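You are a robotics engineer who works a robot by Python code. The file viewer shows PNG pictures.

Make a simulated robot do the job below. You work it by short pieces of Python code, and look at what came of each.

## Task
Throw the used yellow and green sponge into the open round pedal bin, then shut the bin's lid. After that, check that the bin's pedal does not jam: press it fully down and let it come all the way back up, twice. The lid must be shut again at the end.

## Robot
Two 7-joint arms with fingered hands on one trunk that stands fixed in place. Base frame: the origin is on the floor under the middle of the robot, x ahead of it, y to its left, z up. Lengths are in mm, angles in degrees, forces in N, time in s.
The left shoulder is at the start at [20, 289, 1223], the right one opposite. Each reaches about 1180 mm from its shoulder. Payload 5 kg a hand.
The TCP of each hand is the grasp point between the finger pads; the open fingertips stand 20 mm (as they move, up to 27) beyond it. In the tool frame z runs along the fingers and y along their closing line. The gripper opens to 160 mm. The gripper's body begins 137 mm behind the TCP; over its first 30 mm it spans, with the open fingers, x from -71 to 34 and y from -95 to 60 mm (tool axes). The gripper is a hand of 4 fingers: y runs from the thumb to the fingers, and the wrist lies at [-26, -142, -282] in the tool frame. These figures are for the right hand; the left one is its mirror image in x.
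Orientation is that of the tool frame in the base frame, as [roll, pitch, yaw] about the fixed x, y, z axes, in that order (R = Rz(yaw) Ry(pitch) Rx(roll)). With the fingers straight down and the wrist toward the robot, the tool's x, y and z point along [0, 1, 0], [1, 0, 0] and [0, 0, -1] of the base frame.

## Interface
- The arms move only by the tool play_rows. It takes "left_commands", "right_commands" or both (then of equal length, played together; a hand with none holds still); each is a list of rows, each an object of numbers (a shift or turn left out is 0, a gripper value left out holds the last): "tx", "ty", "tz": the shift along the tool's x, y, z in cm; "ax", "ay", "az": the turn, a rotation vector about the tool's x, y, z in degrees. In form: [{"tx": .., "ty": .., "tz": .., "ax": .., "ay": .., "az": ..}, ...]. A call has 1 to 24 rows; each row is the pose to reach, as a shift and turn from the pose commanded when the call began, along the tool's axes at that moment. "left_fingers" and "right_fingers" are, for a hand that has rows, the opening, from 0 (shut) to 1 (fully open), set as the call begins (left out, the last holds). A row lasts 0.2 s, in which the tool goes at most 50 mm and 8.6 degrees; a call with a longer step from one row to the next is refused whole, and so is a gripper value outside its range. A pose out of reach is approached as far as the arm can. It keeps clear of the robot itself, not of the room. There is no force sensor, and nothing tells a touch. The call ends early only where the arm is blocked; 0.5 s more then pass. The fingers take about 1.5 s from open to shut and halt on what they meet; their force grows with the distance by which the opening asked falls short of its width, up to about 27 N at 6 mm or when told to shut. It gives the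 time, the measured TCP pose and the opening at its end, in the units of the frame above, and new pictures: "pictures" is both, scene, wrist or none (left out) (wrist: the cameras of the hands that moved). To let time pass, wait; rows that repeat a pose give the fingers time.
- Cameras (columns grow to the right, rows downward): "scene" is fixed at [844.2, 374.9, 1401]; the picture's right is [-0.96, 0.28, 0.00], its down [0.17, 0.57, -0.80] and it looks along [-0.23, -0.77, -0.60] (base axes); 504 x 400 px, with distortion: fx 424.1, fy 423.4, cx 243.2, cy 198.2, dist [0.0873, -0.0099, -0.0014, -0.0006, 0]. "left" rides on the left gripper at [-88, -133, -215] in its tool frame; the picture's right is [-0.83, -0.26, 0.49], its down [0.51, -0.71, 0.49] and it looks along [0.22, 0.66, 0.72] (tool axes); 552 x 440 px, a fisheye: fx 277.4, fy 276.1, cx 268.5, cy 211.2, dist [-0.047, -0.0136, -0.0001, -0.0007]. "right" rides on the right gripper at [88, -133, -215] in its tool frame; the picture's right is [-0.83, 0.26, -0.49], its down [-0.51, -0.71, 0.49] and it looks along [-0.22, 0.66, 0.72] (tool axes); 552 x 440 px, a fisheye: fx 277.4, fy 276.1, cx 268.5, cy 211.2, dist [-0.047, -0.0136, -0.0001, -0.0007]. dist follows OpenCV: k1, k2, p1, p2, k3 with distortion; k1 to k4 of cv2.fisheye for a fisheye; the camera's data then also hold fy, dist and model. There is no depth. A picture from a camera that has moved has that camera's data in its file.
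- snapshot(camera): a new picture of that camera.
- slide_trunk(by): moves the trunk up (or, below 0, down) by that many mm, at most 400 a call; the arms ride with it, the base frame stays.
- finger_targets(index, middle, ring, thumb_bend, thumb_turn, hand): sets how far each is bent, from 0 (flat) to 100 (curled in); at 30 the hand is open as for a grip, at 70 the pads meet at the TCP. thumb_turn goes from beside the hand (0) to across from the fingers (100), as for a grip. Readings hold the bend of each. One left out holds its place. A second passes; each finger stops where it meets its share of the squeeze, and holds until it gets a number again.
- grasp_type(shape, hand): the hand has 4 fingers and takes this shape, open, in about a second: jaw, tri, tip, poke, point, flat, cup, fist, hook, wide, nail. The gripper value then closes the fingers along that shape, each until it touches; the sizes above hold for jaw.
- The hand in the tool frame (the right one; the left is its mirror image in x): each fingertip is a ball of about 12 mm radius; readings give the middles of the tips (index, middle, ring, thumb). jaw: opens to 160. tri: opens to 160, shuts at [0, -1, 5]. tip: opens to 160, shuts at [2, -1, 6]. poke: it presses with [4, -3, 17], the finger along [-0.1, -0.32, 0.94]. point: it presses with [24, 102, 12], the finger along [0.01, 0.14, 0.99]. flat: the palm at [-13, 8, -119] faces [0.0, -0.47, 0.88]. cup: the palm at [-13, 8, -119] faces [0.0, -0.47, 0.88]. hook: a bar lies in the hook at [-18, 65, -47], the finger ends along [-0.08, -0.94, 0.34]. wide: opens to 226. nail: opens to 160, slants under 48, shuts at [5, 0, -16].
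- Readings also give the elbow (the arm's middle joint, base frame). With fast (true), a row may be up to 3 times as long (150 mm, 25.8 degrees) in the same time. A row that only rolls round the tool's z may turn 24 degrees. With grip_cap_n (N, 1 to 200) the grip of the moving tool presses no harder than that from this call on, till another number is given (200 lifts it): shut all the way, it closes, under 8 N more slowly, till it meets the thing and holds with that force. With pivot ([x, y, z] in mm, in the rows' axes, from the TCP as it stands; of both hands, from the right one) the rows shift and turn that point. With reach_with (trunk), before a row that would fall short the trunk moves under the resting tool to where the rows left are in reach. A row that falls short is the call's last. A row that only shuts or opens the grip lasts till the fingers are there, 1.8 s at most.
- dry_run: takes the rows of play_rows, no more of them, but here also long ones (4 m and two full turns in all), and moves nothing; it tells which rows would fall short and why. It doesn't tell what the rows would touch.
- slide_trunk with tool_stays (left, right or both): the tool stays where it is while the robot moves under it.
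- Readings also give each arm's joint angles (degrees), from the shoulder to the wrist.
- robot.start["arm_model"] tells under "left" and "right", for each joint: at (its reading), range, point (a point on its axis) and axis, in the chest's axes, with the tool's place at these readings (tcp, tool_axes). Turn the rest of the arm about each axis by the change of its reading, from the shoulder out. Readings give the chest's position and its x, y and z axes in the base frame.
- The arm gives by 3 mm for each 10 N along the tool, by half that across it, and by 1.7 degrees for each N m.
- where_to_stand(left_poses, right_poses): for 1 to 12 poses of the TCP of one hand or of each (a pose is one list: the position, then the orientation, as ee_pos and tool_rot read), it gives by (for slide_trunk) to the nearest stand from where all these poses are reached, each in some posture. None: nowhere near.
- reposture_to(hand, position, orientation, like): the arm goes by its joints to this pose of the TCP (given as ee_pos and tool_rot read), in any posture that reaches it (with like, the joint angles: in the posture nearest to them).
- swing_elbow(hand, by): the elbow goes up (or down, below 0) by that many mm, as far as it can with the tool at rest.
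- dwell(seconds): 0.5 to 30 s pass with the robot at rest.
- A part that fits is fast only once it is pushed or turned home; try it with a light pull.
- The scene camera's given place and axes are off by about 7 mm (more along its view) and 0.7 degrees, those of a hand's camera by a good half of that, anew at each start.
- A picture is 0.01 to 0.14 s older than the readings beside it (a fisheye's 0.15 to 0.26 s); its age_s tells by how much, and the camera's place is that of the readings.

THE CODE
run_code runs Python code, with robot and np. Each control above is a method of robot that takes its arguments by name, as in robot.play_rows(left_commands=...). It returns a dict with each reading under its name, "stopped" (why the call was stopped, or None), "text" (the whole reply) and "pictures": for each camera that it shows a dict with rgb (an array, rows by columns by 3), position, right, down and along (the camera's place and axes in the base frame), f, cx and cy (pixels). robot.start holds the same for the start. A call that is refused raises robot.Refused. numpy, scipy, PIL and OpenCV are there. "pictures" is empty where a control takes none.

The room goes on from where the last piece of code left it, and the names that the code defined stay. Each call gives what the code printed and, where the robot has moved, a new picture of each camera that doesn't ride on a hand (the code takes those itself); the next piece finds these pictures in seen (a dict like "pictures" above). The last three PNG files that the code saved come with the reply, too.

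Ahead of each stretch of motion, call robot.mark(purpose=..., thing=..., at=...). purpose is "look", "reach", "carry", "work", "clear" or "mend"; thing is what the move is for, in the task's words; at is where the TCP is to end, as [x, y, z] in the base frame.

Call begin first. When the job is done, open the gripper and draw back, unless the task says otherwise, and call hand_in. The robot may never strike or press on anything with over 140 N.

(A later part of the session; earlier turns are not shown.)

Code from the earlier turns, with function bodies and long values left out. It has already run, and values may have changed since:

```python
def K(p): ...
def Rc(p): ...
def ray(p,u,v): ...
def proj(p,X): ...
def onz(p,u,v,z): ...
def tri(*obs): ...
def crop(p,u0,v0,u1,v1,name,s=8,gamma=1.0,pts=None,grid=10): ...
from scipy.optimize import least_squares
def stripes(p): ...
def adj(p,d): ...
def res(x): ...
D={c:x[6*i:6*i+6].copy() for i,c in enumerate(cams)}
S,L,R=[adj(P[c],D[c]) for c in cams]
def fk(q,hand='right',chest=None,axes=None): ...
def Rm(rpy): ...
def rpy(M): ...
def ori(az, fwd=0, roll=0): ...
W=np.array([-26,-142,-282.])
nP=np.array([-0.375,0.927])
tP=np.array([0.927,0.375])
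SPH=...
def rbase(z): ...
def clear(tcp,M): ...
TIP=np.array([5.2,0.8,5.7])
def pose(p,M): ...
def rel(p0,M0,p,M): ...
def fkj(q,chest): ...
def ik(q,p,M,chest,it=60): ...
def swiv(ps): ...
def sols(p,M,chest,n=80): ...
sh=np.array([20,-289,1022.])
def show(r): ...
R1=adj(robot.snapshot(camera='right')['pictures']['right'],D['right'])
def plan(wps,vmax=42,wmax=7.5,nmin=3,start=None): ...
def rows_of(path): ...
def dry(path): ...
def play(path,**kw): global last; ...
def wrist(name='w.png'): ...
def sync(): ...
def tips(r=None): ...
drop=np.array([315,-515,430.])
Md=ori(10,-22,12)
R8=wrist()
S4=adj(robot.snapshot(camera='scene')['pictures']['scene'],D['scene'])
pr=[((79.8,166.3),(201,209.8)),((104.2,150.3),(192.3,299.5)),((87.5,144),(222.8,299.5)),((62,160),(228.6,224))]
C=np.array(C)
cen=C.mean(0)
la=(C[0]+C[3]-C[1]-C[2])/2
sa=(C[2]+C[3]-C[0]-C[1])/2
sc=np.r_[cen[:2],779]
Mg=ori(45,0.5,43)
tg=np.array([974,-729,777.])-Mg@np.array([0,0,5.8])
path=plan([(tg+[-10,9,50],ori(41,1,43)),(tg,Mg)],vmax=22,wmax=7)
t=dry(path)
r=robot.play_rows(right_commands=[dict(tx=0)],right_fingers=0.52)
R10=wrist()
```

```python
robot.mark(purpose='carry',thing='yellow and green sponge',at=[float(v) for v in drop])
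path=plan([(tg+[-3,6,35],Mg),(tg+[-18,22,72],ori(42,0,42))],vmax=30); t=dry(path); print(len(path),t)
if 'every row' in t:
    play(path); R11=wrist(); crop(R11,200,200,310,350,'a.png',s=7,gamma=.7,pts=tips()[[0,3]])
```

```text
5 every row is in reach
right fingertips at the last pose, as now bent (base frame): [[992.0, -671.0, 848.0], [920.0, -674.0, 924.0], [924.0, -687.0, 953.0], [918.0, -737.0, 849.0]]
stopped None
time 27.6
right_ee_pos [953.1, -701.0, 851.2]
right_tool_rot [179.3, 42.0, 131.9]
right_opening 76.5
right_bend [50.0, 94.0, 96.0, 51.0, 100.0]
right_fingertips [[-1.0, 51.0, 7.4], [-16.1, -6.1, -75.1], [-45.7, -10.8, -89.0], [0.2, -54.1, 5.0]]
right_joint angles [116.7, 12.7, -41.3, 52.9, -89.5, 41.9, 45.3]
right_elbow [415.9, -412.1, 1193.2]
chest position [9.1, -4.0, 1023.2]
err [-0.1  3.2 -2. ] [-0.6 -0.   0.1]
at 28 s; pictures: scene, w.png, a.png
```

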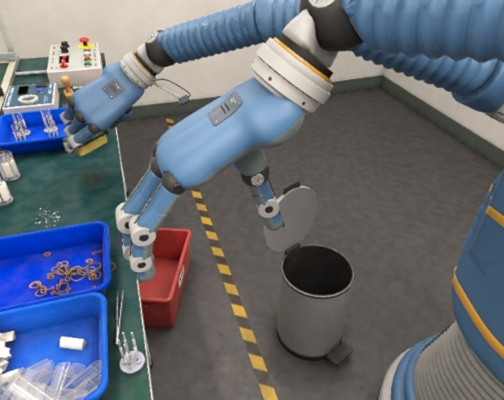

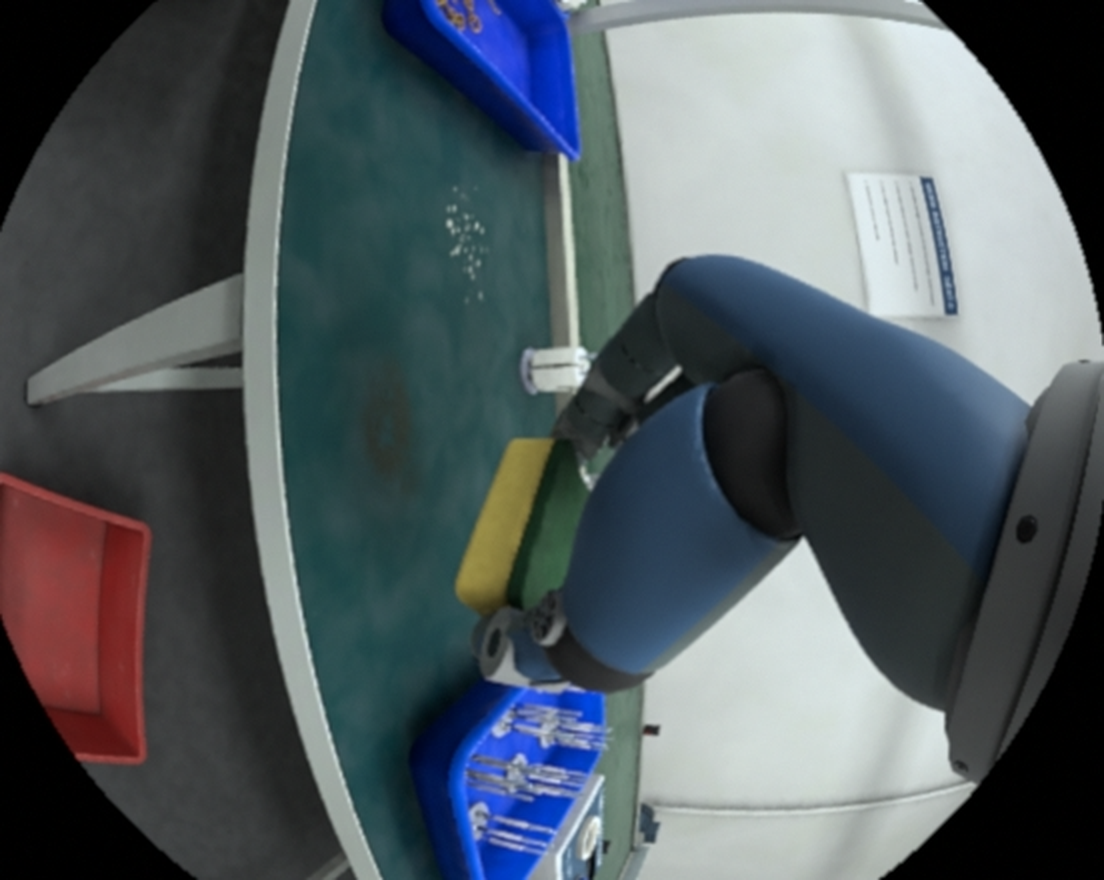

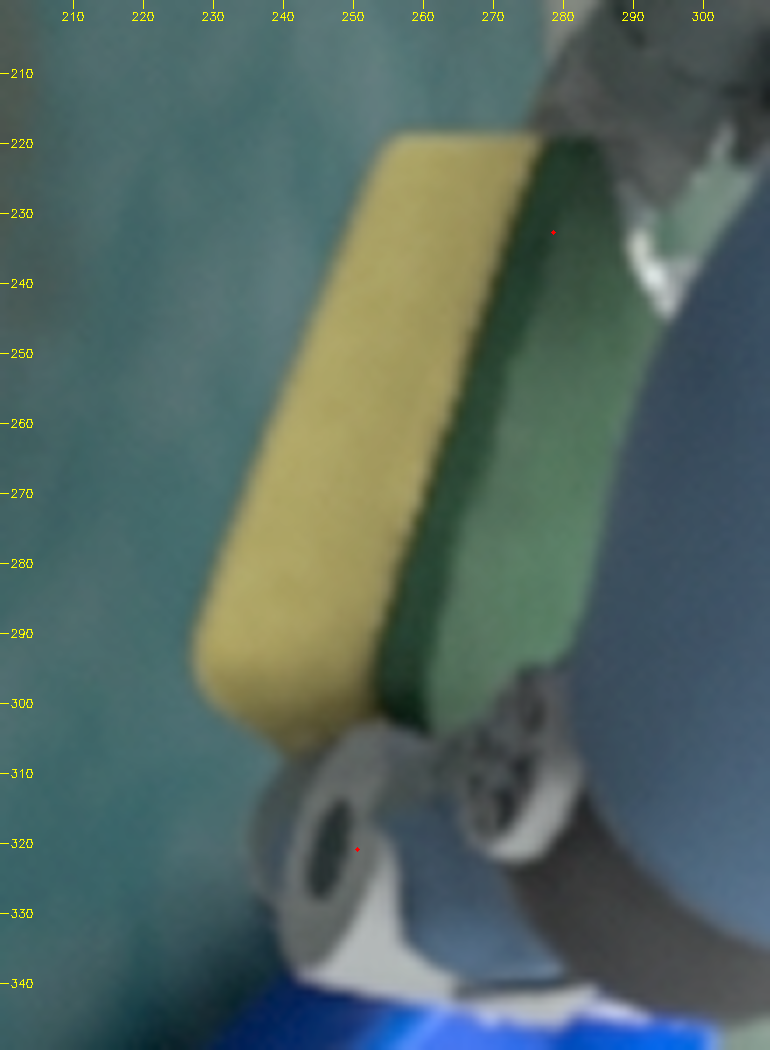

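```python
key='right fingertips at the last pose, as now bent (base frame)'
sync()
path=plan([([740,-610,835],ori(30,-8,32)),([460,-512,670],ori(16,-20,18)),(drop,Md)],vmax=44)
d=robot.dry_run(right_commands=rows_of(path)); f=np.array(d[key]); gap=np.linalg.norm(f[0]-f[3]); print(len(path),d['text'],gap)
print([int(np.linalg.norm(p+M@W-sh)) for p,M in path])
if 'every row' in d['text'] and gap>96:
    play(path); R12=wrist()
```

```text
21 every row is in reach
right fingertips at the last pose, as now bent (base frame): [[360.0, -510.0, 406.0], [338.0, -511.0, 506.0], [345.0, -536.0, 525.0], [265.0, -525.0, 447.0]] 104.55142275454696
[792, 756, 721, 687, 654, 622, 592, 562, 534, 507, 482, 458, 437, 419, 406, 399, 398, 402, 413, 424, 431]
stopped None
time 33.0
right_ee_pos [315.9, -516.6, 433.0]
right_tool_rot [-157.2, 11.4, 104.4]
right_opening 76.5
right_bend [50.0, 94.0, 96.0, 51.0, 100.0]
right_fingertips [[-1.0, 51.0, 7.4], [-16.1, -6.1, -75.1], [-44.7, -9.9, -88.4], [0.2, -54.1, 5.0]]
right_joint angles [99.1, -2.4, -33.7, 130.6, -32.5, 54.0, 10.9]
right_elbow [465.6, -290.7, 1064.6]
chest position [7.0, -1.5, 1021.7]
err [ 0.9 -1.6  3. ] [ 0.4 -0.2  0.2]
at 33 s; pictures: scene, w.png
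```

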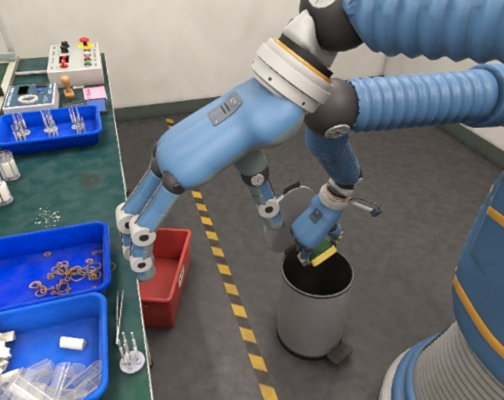

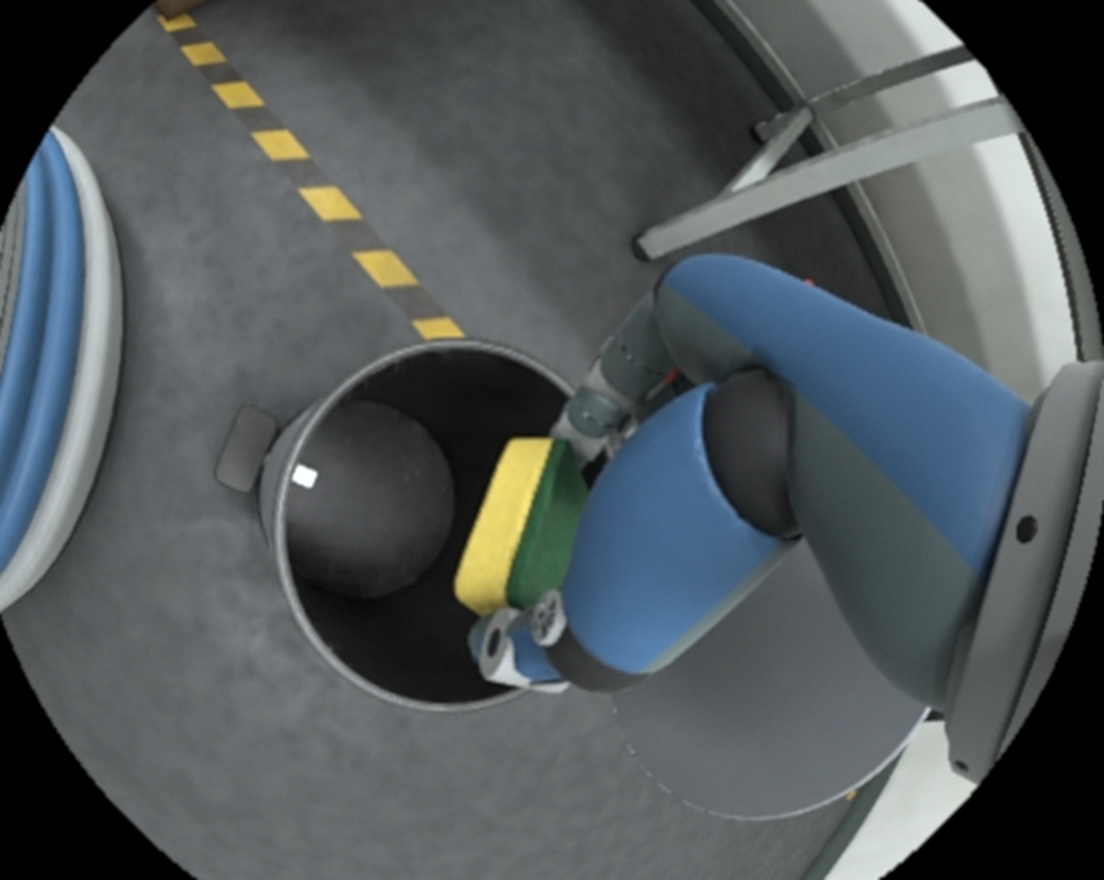

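```python
rim12=[(220,171),(190,183),(160,206),(143,235),(139,265),(150,303),(180,338),(220,354),(260,181),(280,192)]
Q=np.array([onz(R12,u,v,345) for u,v in rim12]); s=least_squares(lambda x:np.hypot(Q[:,0]-x[0],Q[:,1]-x[1])-x[2],[318,-523,120]); print(s.x,s.fun)
if np.hypot(*(s.x[:2]-tips()[[0,3]].mean(0)[:2]))<30:
    robot.mark(purpose='clear',thing='yellow and green sponge',at=[float(v) for v in drop])
    r=robot.play_rows(right_commands=[dict(tx=0)],right_fingers=0.85); last=r; show(r)
R13=wrist(); crop(R13,95,185,175,265,'a.png',s=11,gamma=.8)
```

```text
[ 315.7 -523.1  117.8] [ 2.  -1.8  0.1  1.9  1.2 -1.9 -2.2  2.1 -2.   0.6]
stopped None
time 34.0
right_ee_pos [315.9, -516.8, 433.5]
right_tool_rot [-157.3, 11.5, 104.4]
right_opening 135.5
right_bend [35.0, 93.0, 95.0, 37.0, 98.0]
right_fingertips [[-1.3, 79.6, 7.3], [-16.3, -5.7, -74.4], [-44.8, -10.9, -86.1], [0.2, -82.0, 4.3]]
right_joint angles [99.1, -2.4, -33.8, 130.7, -32.5, 54.2, 10.8]
right_elbow [465.6, -290.7, 1064.6]
chest position [6.9, -1.4, 1021.7]
at 34 s; pictures: scene, w.png, a.png
```

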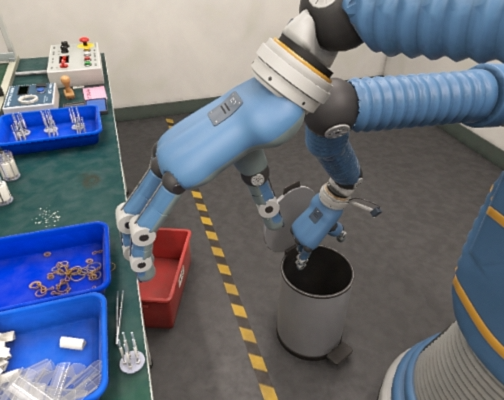

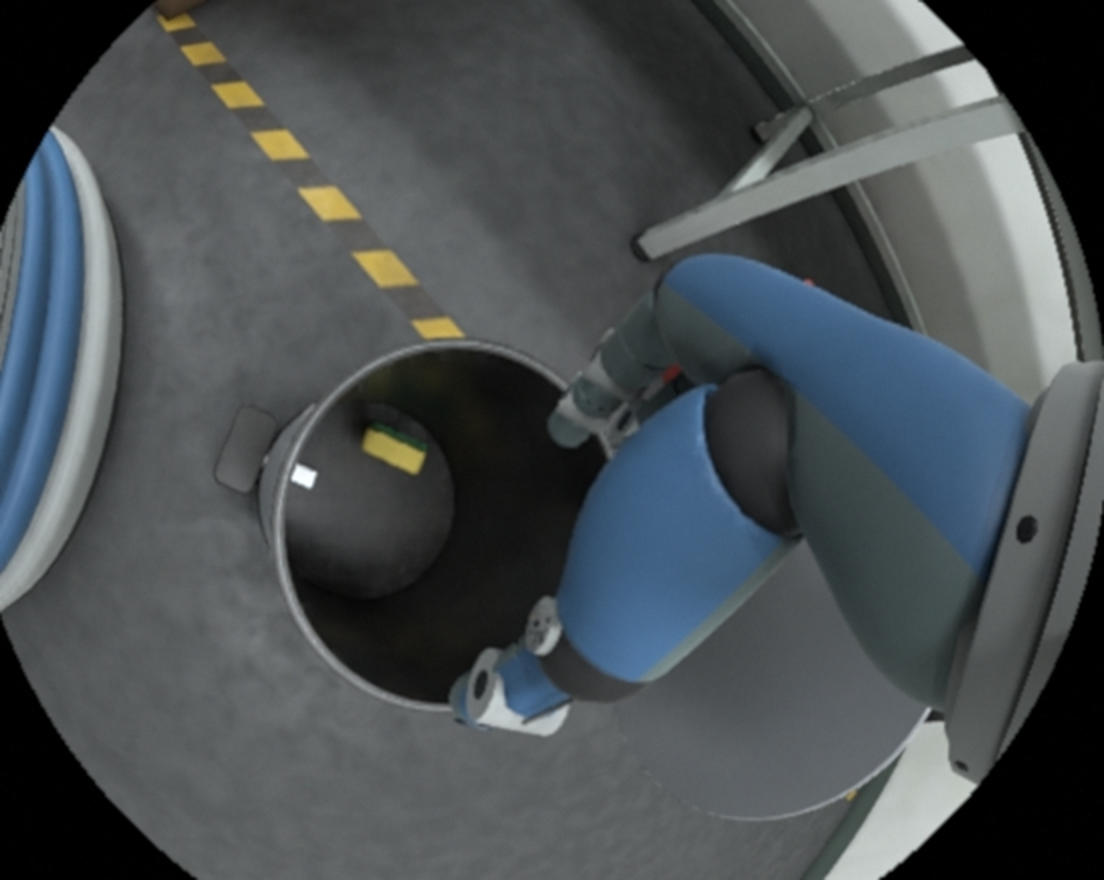

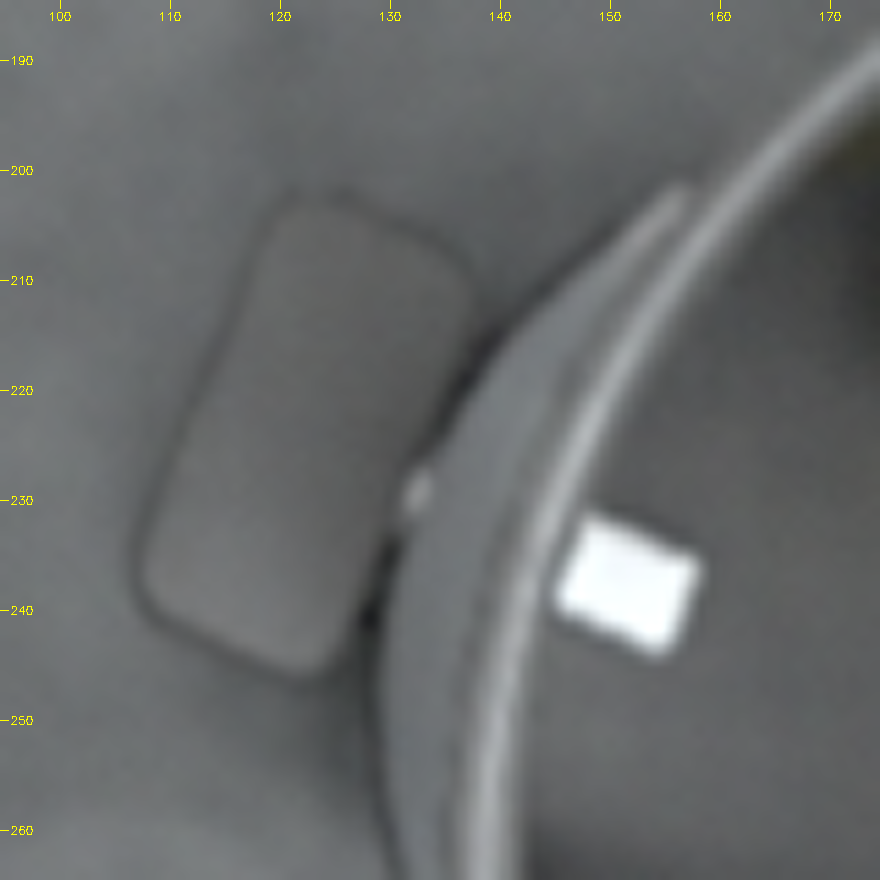

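```python
pc=[((336.3,363.5),(120,200)),((352.3,350),(105.3,239.5)),((342,342),(124,247.5)),((326,355),(139.5,208.5))]
PC=[]
for s_,r_ in pc:
    X,e=tri((S,*s_),(R13,*r_)); print(X,e,onz(R13,*r_,33)); PC.append(X)
PC=np.array(PC); print('pedal centre',PC.mean(0))
crop(R1,160,290,230,420,'a.png',s=7,pts=[[405.8,-646.3,610.6],[339,-672.7,612.7],[395,-621.8,354.4],[330.2,-645.8,355.3]])
H=np.array([361.5,-634,355.]); n3=np.r_[nP,0]; t3=np.r_[tP,0]; Z=np.array([0,0,1.])
def lidpts(ang):
    u=np.cos(np.radians(ang))*n3+np.sin(np.radians(ang))*Z; w=-np.sin(np.radians(ang))*n3+np.cos(np.radians(ang))*Z
    o=[H+u*(122+r*np.cos(a))+t3*r*np.sin(a)+w*h for r in (0,30,60,90,110,123) for a in np.radians(np.arange(0,360,8)) for h in (0,18)]
    o+=[H+u*260+t3*k+w*4 for k in (-36,-18,0,18,36)]
    return np.array(o)
LP=lidpts(96)
TIPS=[((0,80,7),12),((3,88,-18),15),((6,87,-50),16),((12,50,-100),26),((-20,52,-45),16),((-50,48,-50),16),((-56,45,-105),24),((0,-82,4),12),((0,-92,-25),16),((-26,-142,-282),60),((-26,-85,-206),55),((-26,-52,-162),48),((-45,0,-130),38),((0,0,-130),38),((88,-133,-215),35)]
def lidclear(p,M,LPx=LP):
    v=[np.linalg.norm(LPx-(p+M@np.array(c)),axis=1).min()-r for c,r in TIPS]; return int(min(v)),int(np.argmin(v))
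sync()
Ml=ori(-68,-28,8); IT=np.array([0,80,7.])
def attip(fw,z,M): return np.r_[H[:2]+nP*fw,z]-M@IT
behind=attip(-78,584,Ml)
wps=[([335,-520,570],ori(-15,-26,12)),(attip(15,655,ori(-50,-28,10)),ori(-50,-28,10)),(attip(-68,645,ori(-65,-28,8)),ori(-65,-28,8)),(behind,Ml)]
path=plan(wps,vmax=40)
for p,M in path: print(p,lidclear(p,M),int(np.linalg.norm(p+M@W-sh)))
print(dry(path))
```

```text
[ 295.2 -344.3   45.3] [np.float64(2.6), np.float64(2.6)] [ 294.  -341.7   33. ]
[ 210.8 -381.4   34.9] [np.float64(3.1), np.float64(3.1)] [ 208.  -379.5   33. ]
[ 229.1 -424.4   29.9] [np.float64(2.4), np.float64(2.4)] [ 227.3 -422.8   33. ]
[ 314.5 -387.8   40.5] [np.float64(0.7), np.float64(0.7)] [ 314.7 -387.3   33. ]
pedal centre [ 262.4 -384.5   37.6]
[ 320.7 -517.4  452.2] (64, 6) 423
[ 329.3 -518.5  489.7] (54, 6) 414
[ 335.1 -519.5  527.8] (52, 6) 407
[ 335.4 -520.   566.2] (52, 5) 400
[ 328.  -520.2  603.2] (60, 5) 391
[ 316.8 -522.6  636.7] (71, 1) 383
[ 307.7 -529.9  664.2] (67, 1) 381
[ 305.3 -544.   684.7] (61, 1) 391
[ 312.3 -565.4  697.8] (51, 0) 412
[ 328.9 -593.4  703.7] (37, 0) 444
[ 350.6 -624.   698.5] (35, 0) 482
[ 364.9 -642.4  669.9] (32, 0) 506
[ 366.5 -643.8  641.2] (22, 0) 511
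[ 366.4 -643.5  627.7] (23, 0) 513
every row is in reach
right fingertips at the last pose, as now bent (base frame): [[389.0, -706.0, 582.0], [372.0, -673.0, 695.0], [348.0, -686.0, 711.0], [337.0, -574.0, 661.0]]
at 35 s; pictures: scene, a.png
```

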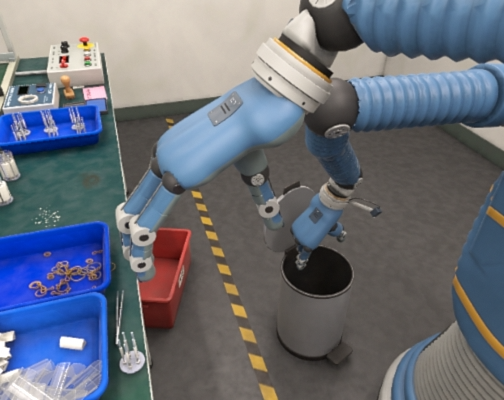

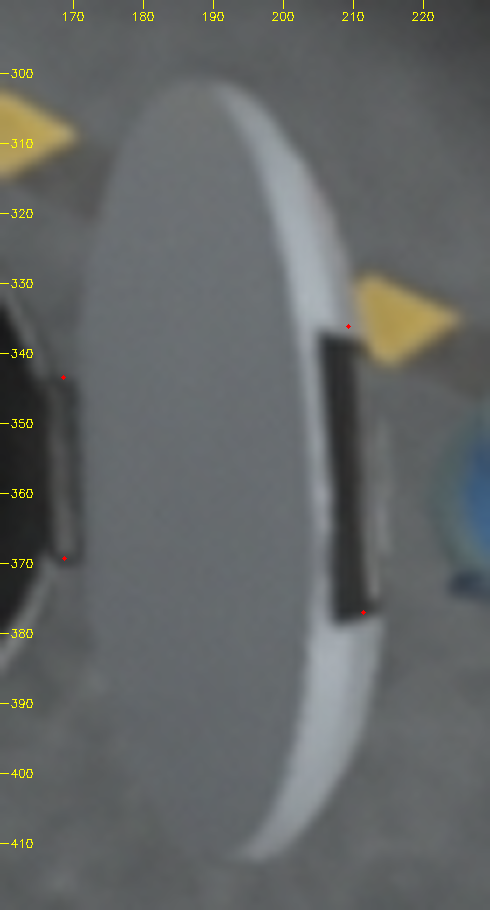

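```python
robot.mark(purpose='reach',thing="bin's lid",at=[float(v) for v in behind])
play(path); print(tips()); R14=wrist()
S6=adj(robot.snapshot(camera='scene')['pictures']['scene'],D['scene']); crop(S6,240,120,380,300,'a.png',s=5,gamma=.8,pts=tips()[[0,3]])
```

```text
stopped None
time 38.2
right_ee_pos [365.1, -644.1, 623.9]
right_tool_rot [-151.4, 6.8, 26.0]
right_opening 135.6
right_bend [35.0, 93.0, 95.0, 37.0, 98.0]
right_fingertips [[-1.3, 79.6, 7.3], [-16.3, -5.7, -74.4], [-44.8, -10.9, -86.1], [0.2, -82.0, 4.3]]
right_joint angles [146.9, 29.7, -36.0, 117.5, -37.8, -16.2, 54.2]
right_elbow [250.3, -527.8, 1325.8]
chest position [7.5, -3.8, 1023.0]
err [-1.3 -0.6 -3.8] [ 0.3  0.1 -0.3]
[[ 388.3 -706.6  579.9]
 [ 371.2 -675.2  693.4]
 [ 347.6 -687.8  709.4]
 [ 336.6 -575.6  659.1]]
at 38 s; pictures: scene, w.png, a.png
```

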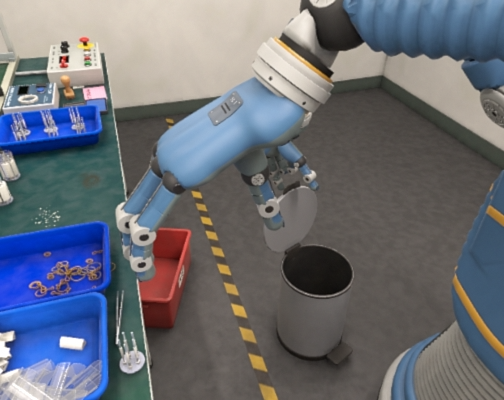

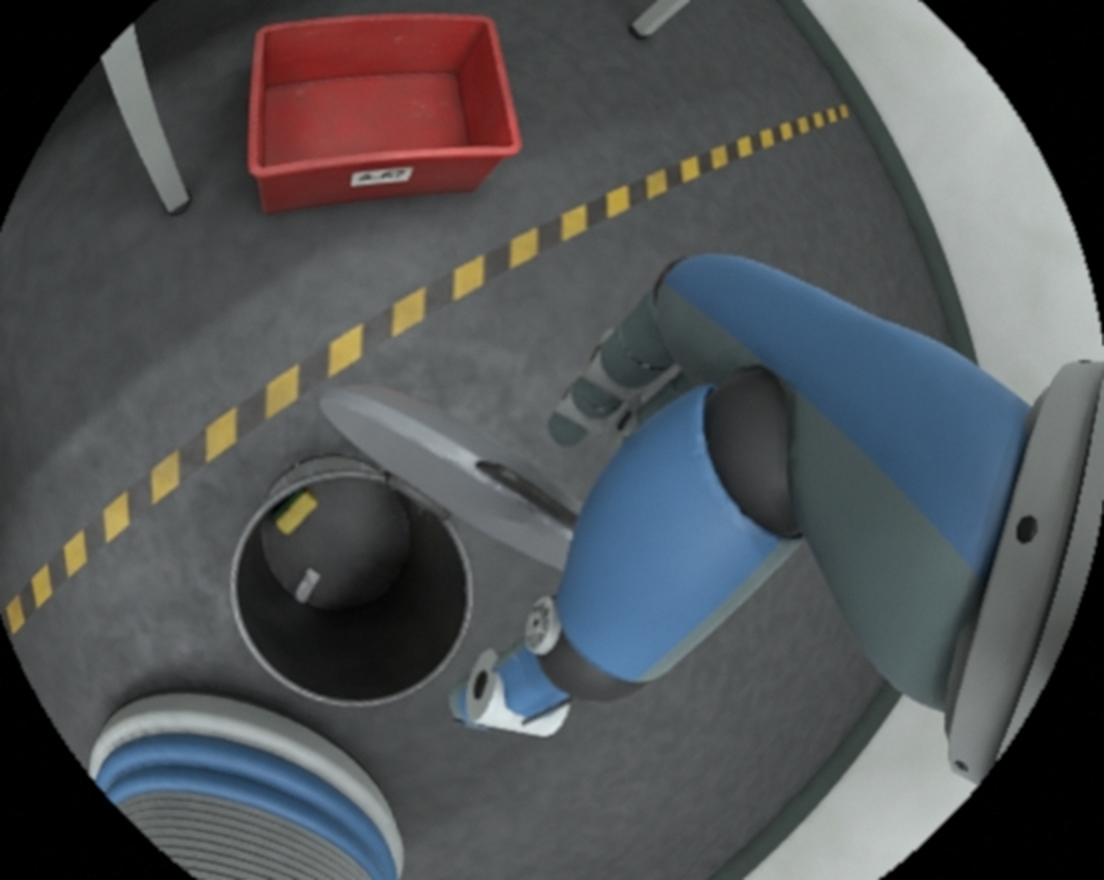

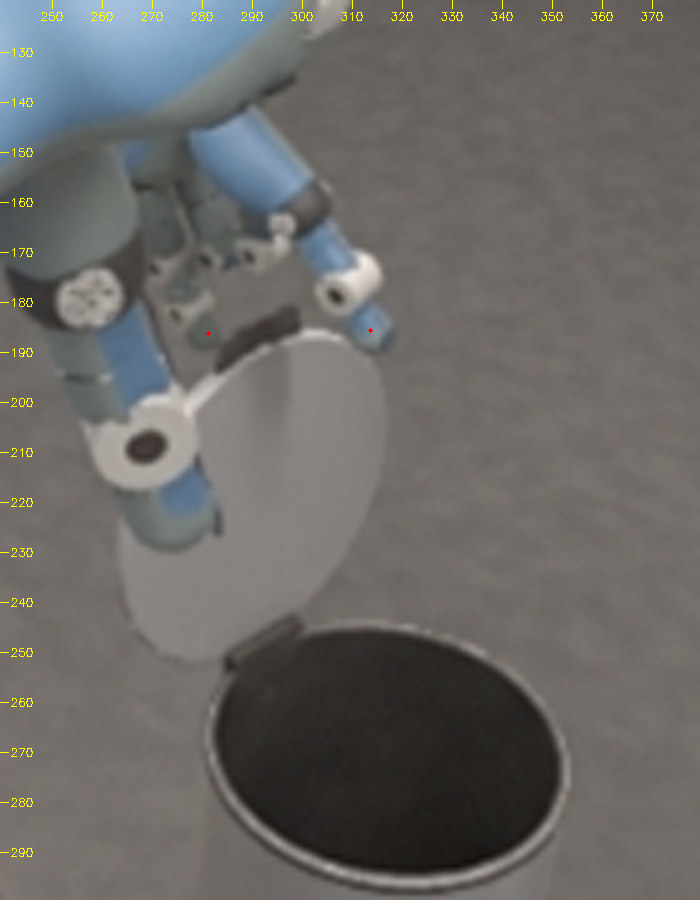

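```python
sync()
Ma=ori(-69,-31,11); Mb=ori(-72,-35,15)
push=plan([(attip(0,583,Ma),Ma),(attip(90,568,Mb),Mb)],vmax=20)
for p,M in push: print(p,int(np.linalg.norm(p+M@W-sh)))
pcen=np.array([261.5,-383,34.]); tipP=np.r_[pcen[:2]+nP*3,34+12]
Mp=ori(-158,0,-18); tp=tipP-Mp@TIP
nxt=[([350,-420,520],ori(-115,-20,0)),(tp+[15,25,250],ori(-150,-3,-15)),(tp-[0,0,28],Mp)]
print(dry(push+nxt))
robot.mark(purpose='work',thing="bin's lid",at=[float(v) for v in push[-1][0]])
if 'every row' in dry(push):
    play(push); print(tips()); R15=wrist()
```

```text
[ 361.9 -635.2  625.1] 508
[ 355.5 -617.5  627.4] 496
[ 349.1 -599.7  629.1] 484
[ 342.7 -581.9  630.1] 473
[ 336.3 -564.   629.8] 462
[ 329.9 -546.2  628.4] 453
[ 323.6 -528.4  626. ] 444
[ 317.3 -510.8  623. ] 436
[ 312.6 -497.5  620.6] 430
[ 310.4 -491.4  619.4] 428
every row is in reach
right fingertips at the last pose, as now bent (base frame): [[186.0, -405.0, 16.0], [251.0, -336.0, 88.0], [244.0, -305.0, 90.0], [336.0, -344.0, 19.0]]
stopped None
time 40.8
right_ee_pos [310.1, -490.8, 620.4]
right_tool_rot [-144.3, 12.1, 26.7]
right_opening 134.3
right_bend [35.0, 93.0, 95.0, 37.0, 98.0]
right_fingertips [[0.3, 80.0, 7.6], [-16.3, -5.7, -74.4], [-44.8, -10.9, -86.1], [0.2, -82.0, 4.3]]
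right_joint angles [142.7, 17.9, -27.9, 131.5, -30.6, -14.3, 60.5]
right_elbow [297.7, -443.6, 1337.5]
chest position [6.6, -2.6, 1022.8]
err [-0.3  0.6  1. ] [-0.2  0.1 -0.1]
[[ 327.7 -549.7  568.7]
 [ 325.2 -526.6  686.1]
 [ 303.8 -540.3  704.4]
 [ 287.5 -424.8  663.7]]
at 41 s; pictures: scene, w.png
```

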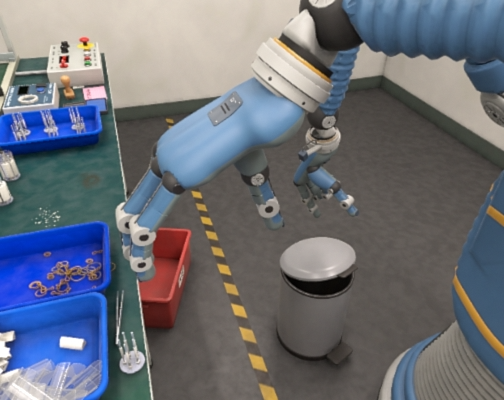

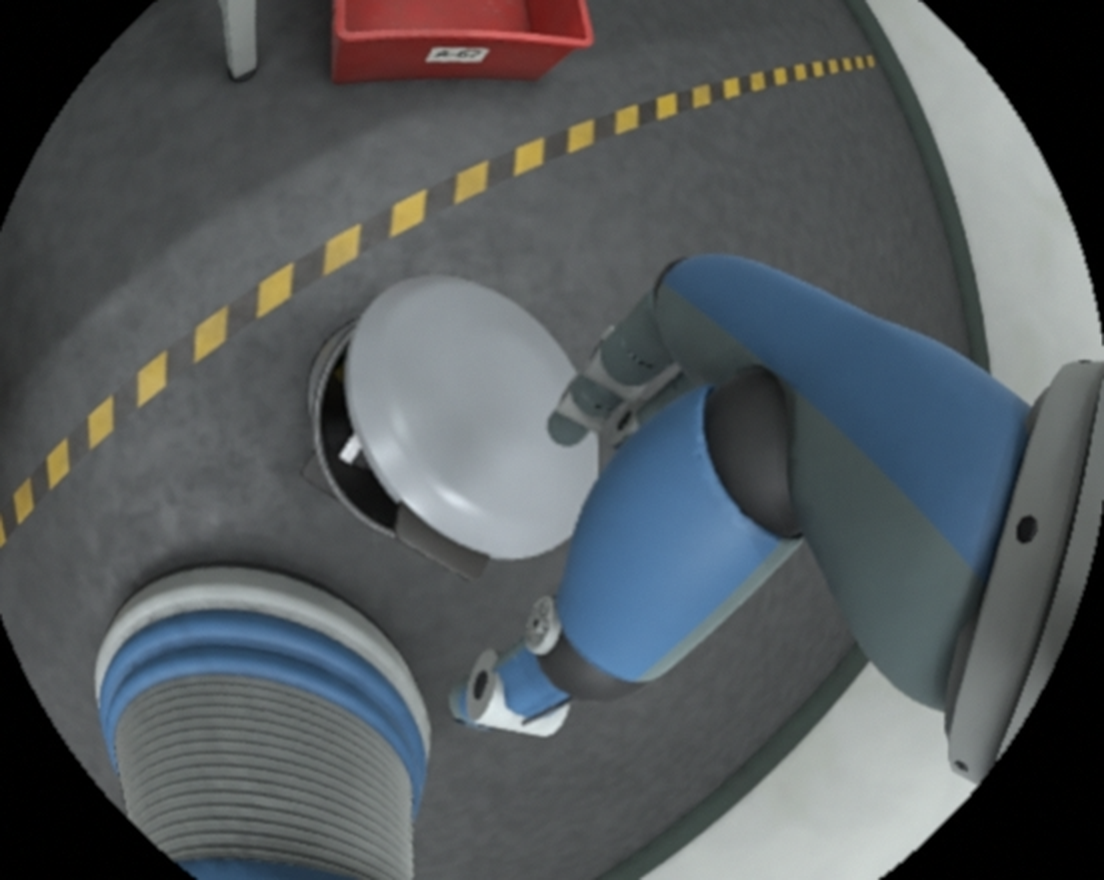

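```python
robot.mark(purpose='reach',thing="bin's pedal",at=[float(v) for v in tp])
r=robot.grasp_type(shape='poke',hand='right'); last=r; show(r)
R16=wrist()
S7=adj(robot.snapshot(camera='scene')['pictures']['scene'],D['scene']); crop(S7,260,170,380,375,'a.png',s=5,gamma=.7,pts=tips())
```

```text
stopped None
time 42.6
right_ee_pos [310.5, -490.3, 620.7]
right_tool_rot [-144.0, 12.6, 26.8]
right_opening 0.2
right_bend [65.0, 91.0, 92.0, 0.0, 10.0]
right_fingertips [[3.7, 12.9, 8.3], [-15.3, -5.2, -70.1], [-44.8, -11.1, -79.7], [68.7, 56.3, -46.3]]
right_joint angles [142.6, 18.3, -27.6, 131.0, -30.4, -15.4, 60.3]
right_elbow [297.9, -444.7, 1337.3]
chest position [6.5, -2.5, 1022.8]
at 43 s; pictures: scene, w.png, a.png
```

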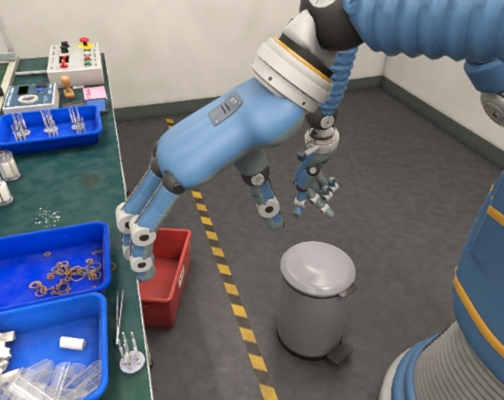

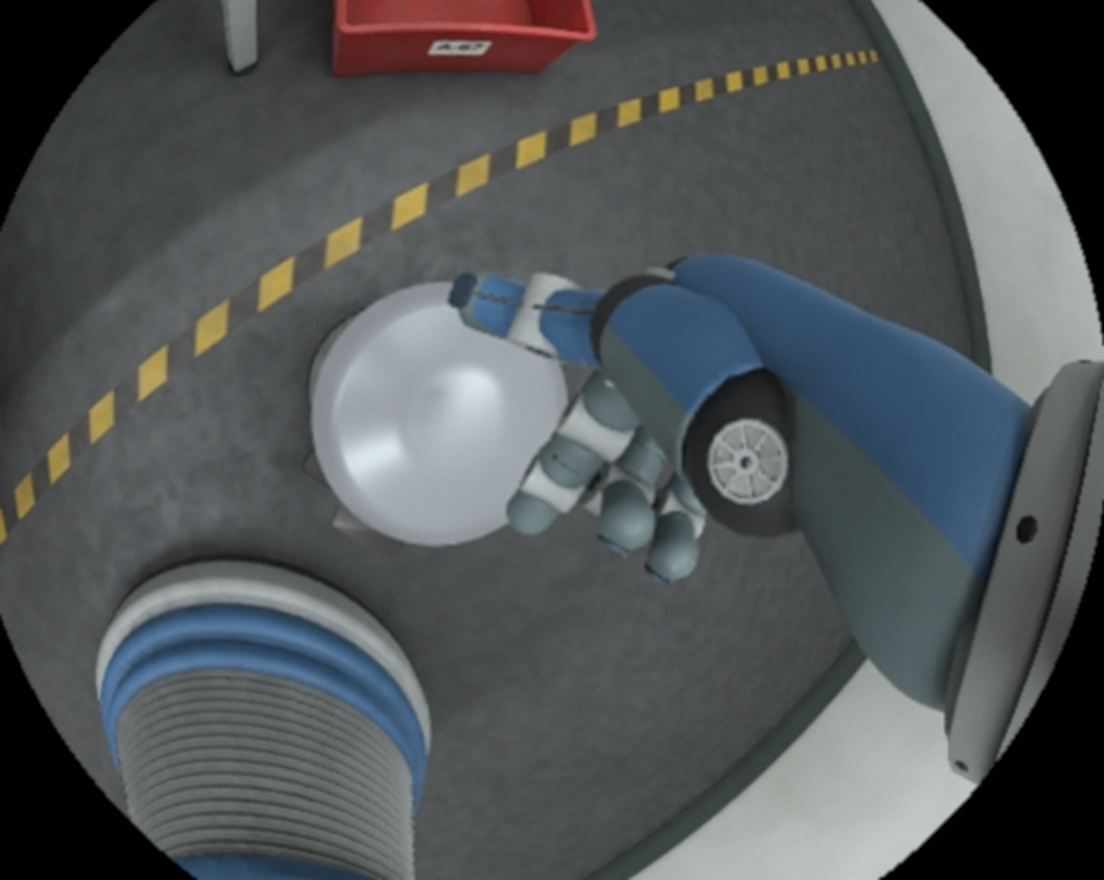

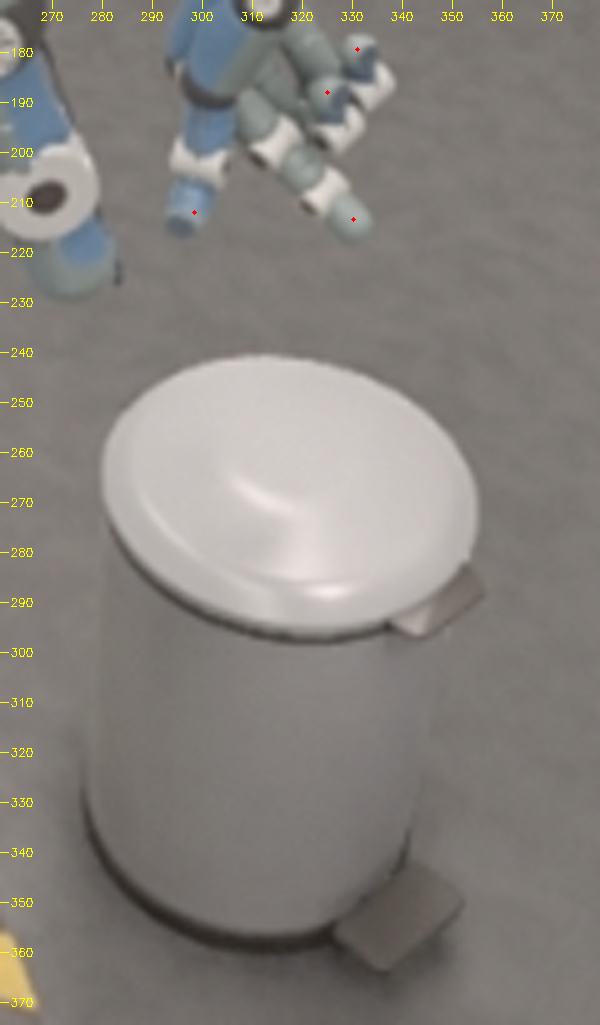

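```python
def tooltips():
    f=np.array(robot.dry_run(right_commands=[dict(tx=0)])[key]); return (f-np.array(last['right_ee_pos']))@Rm(last['right_tool_rot'])
print(tooltips()); R17=wrist(); print(tooltips())
```

```text
[[  5.1  13.2   7.6]
 [-15.6  -5.3 -69.5]
 [-45.3 -11.2 -79.8]
 [ 69.6  55.5 -47.3]]
[[  5.1  13.2   7.6]
 [-15.6  -5.3 -69.5]
 [-45.3 -11.2 -79.8]
 [ 69.6  55.5 -47.3]]
at 43 s; pictures: scene, w.png
```

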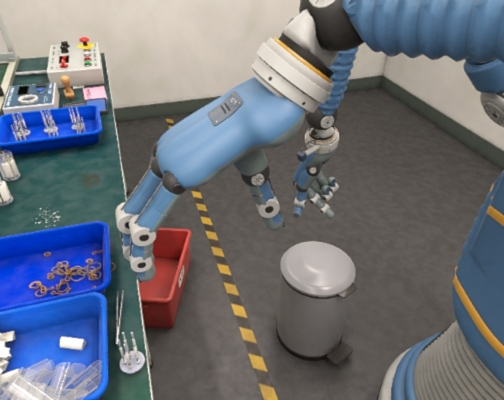

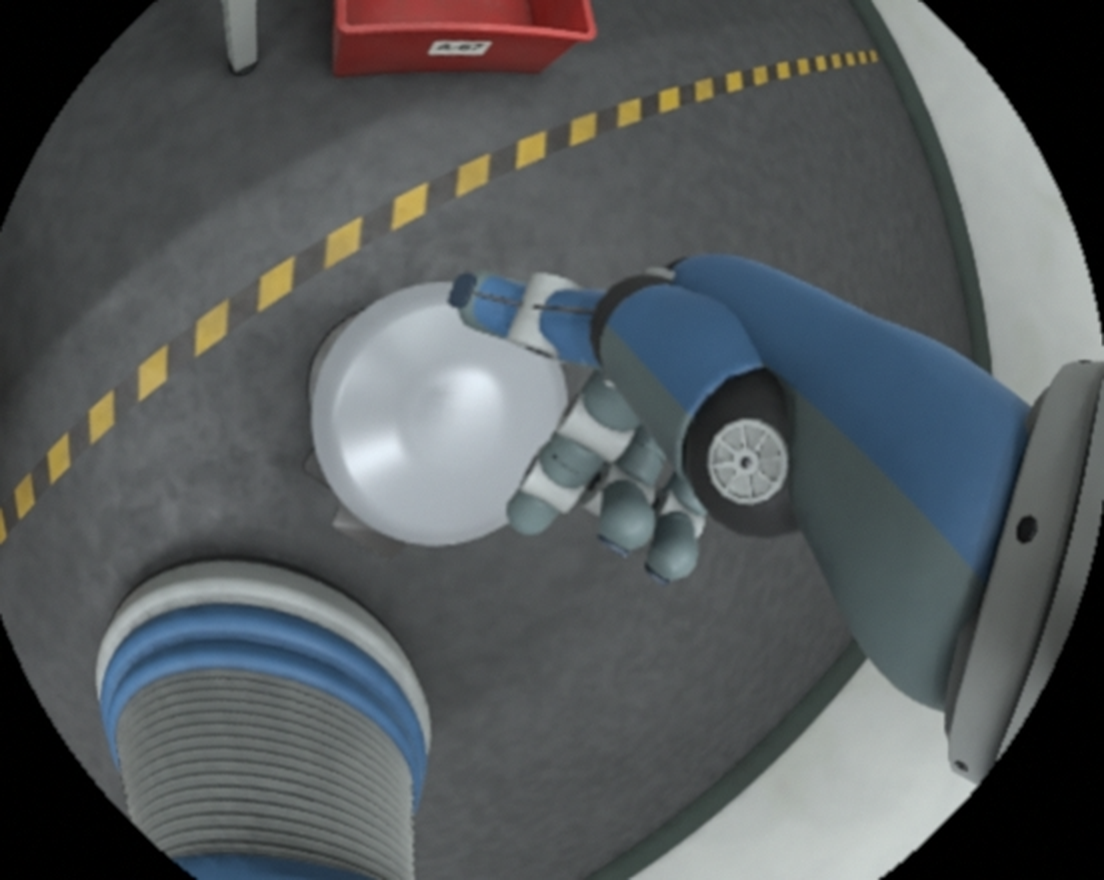

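```python
BC=np.array([317,-523.])
SPO=SPH+[((70,56,-47),13),((58,35,-75),17),((42,5,-105),26),((5,8,7),12)]
def clear2(tcp,M,sph=SPO):
    cb=[];cr=[]
    for c,r in sph:
        X=tcp+M@np.array(c); rad=np.hypot(*(X[:2]-BC))
        d1=np.hypot(max(rad-124,0),max(X[2]-372,0)) if rad>124 or X[2]>372 else rad-124
        d2=min(np.linalg.norm(X-np.r_[BC+nP*140+tP*k,352]) for k in (-36,0,36))
        cb.append(min(d1,d2)-r); cr.append(np.hypot(*X[:2])-rbase(X[2])-r)
    return int(min(cb)),int(np.argmin(cb)),int(min(cr)),int(np.argmin(cr))
sync()
Mp=ori(-158,0,-18); tp=tipP-Mp@TIP
stop1=tp+n3*32+t3*45+[0,0,90]
wps=[([345,-405,520],ori(-112,-24,2)),(tp+n3*45+t3*85+[0,0,300],ori(-150,-8,-12)),(stop1,Mp)]
path=plan(wps,vmax=42)
for p,M in path: print(p,clear2(p,M),int(np.linalg.norm(p+M@W-sh)))
print(clear2(tp,Mp),clear2(tp,Mp,SPH),clear2(tp-[0,0,28],Mp,SPH))
print(dry(path+[(tp,Mp),(tp-[0,0,30],Mp)]))
```

```text
[ 314.2 -485.2  614.3] (219, 16, 378, 8) 424
[ 321.6 -474.8  601.1] (206, 16, 372, 8) 415
[ 328.5 -463.8  587.4] (192, 16, 366, 8) 407
[ 334.6 -451.9  572.9] (178, 16, 360, 8) 398
[ 339.6 -438.8  557.6] (163, 16, 340, 0) 389
[ 343.  -424.5  541.4] (147, 16, 317, 0) 382
[ 344.8 -408.9  524.2] (130, 16, 292, 0) 378
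[ 344.9 -392.2  506.3] (112, 16, 267, 0) 380
[ 343.6 -374.9  487.3] (95, 16, 242, 0) 387
[ 341.  -357.3  466.6] (80, 16, 221, 0) 402
[ 337.4 -339.9  443.3] (69, 16, 197, 9) 425
[ 332.5 -323.2  416. ] (64, 16, 168, 9) 456
[ 326.2 -308.1  381.6] (44, 13, 138, 5) 495
[ 319.3 -299.1  342.5] (17, 13, 112, 5) 538
[ 312.6 -297.5  302.3] (4, 13, 91, 9) 577
[ 306.4 -301.1  262.2] (14, 14, 66, 9) 614
[ 300.4 -307.9  222.4] (12, 13, 47, 9) 650
[ 294.6 -316.6  183. ] (8, 13, 36, 5) 686
[ 290.3 -323.8  153.5] (4, 13, 31, 5) 714
[ 288.3 -327.2  139.8] (3, 13, 28, 5) 727
(-15, 13, 39, 5) (27, 11, 39, 5) (27, 11, 39, 5)
every row is in reach
right fingertips at the last pose, as now bent (base frame): [[254.0, -385.0, 13.0], [254.0, -338.0, 81.0], [248.0, -307.0, 81.0], [230.0, -442.0, 85.0]]
at 43 s; pictures: scene
```

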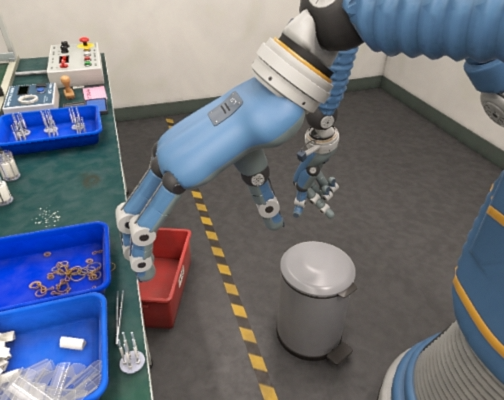

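```python
up=np.array([330,-315,400.]); Mu=ori(-150,-10,-12)
path=plan([([345,-405,520],ori(-112,-24,2)),(up,Mu)],vmax=42,wmax=8)
print([clear2(p,M) for p,M in path]); t=dry(path); print(len(path),t)
if 'every row' in t:
    play(path,right_fingers=0.0,grip_cap_n=200); R18=wrist()
```

```text
[(218, 16, 377, 8), (204, 16, 369, 8), (189, 16, 362, 8), (174, 16, 353, 0), (159, 16, 332, 0), (143, 16, 309, 0), (125, 16, 285, 0), (108, 16, 262, 0), (91, 16, 240, 0), (76, 16, 222, 0), (65, 16, 200, 9), (61, 16, 173, 9), (63, 16, 153, 5), (63, 16, 143, 5)]
14 every row is in reach
right fingertips at the last pose, as now bent (base frame): [[325.0, -326.0, 390.0], [312.0, -292.0, 465.0], [301.0, -263.0, 469.0], [304.0, -398.0, 449.0]]
stopped None
time 47.4
right_ee_pos [331.8, -316.3, 397.6]
right_tool_rot [-169.5, -12.1, -62.2]
right_opening 0.2
right_bend [75.0, 93.0, 95.0, 100.0, 82.0]
right_fingertips [[9.6, -20.5, -4.0], [-15.7, -5.6, -74.3], [-45.6, -11.0, -86.2], [30.9, 20.5, -58.3]]
right_joint angles [103.5, -6.6, 9.1, 120.6, 102.2, 26.4, 67.0]
right_elbow [459.7, -230.2, 1093.5]
chest position [7.4, -1.3, 1022.8]
err [ 1.8 -1.3 -2.4] [0.3 0.3 0. ]
at 47 s; pictures: scene, w.png
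```

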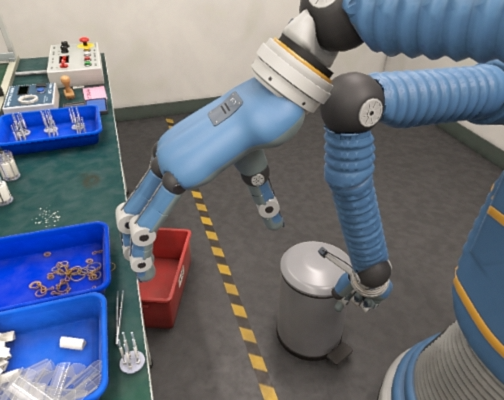

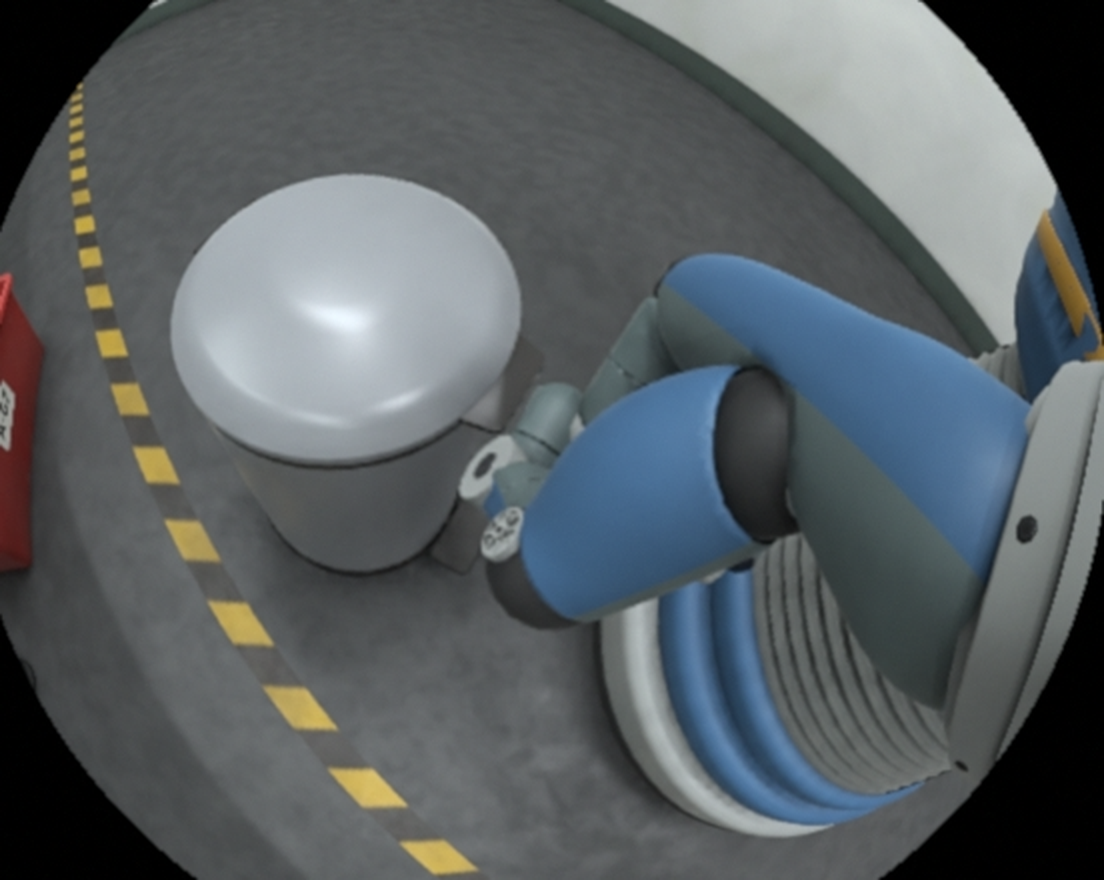

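```python
print(tooltips())
r=robot.finger_targets(index=60,hand='right'); last=r; show(r); R19=wrist(); print(tooltips())
```

```text
[[  8.3 -22.2  -5.9]
 [-16.4  -7.5 -76.5]
 [-45.7 -12.6 -88.1]
 [ 30.4  18.8 -60.7]]
stopped None
time 48.9
right_ee_pos [331.8, -316.5, 397.8]
right_tool_rot [-169.4, -12.1, -62.3]
right_opening 56.7
right_bend [82.0, 93.0, 95.0, 100.0, 80.0]
right_fingertips [[9.3, -41.8, -22.6], [-15.7, -5.6, -74.3], [-45.6, -11.0, -86.2], [32.1, 15.7, -60.2]]
right_joint angles [103.5, -6.6, 9.0, 120.7, 102.1, 26.3, 66.9]
right_elbow [459.7, -237.1, 1094.6]
chest position [7.5, -1.4, 1022.8]
[[  8.7 -44.1 -24.4]
 [-16.6  -7.6 -76.3]
 [-45.9 -12.7 -88. ]
 [ 31.2  13.  -61.4]]
at 49 s; pictures: scene, w.png
```

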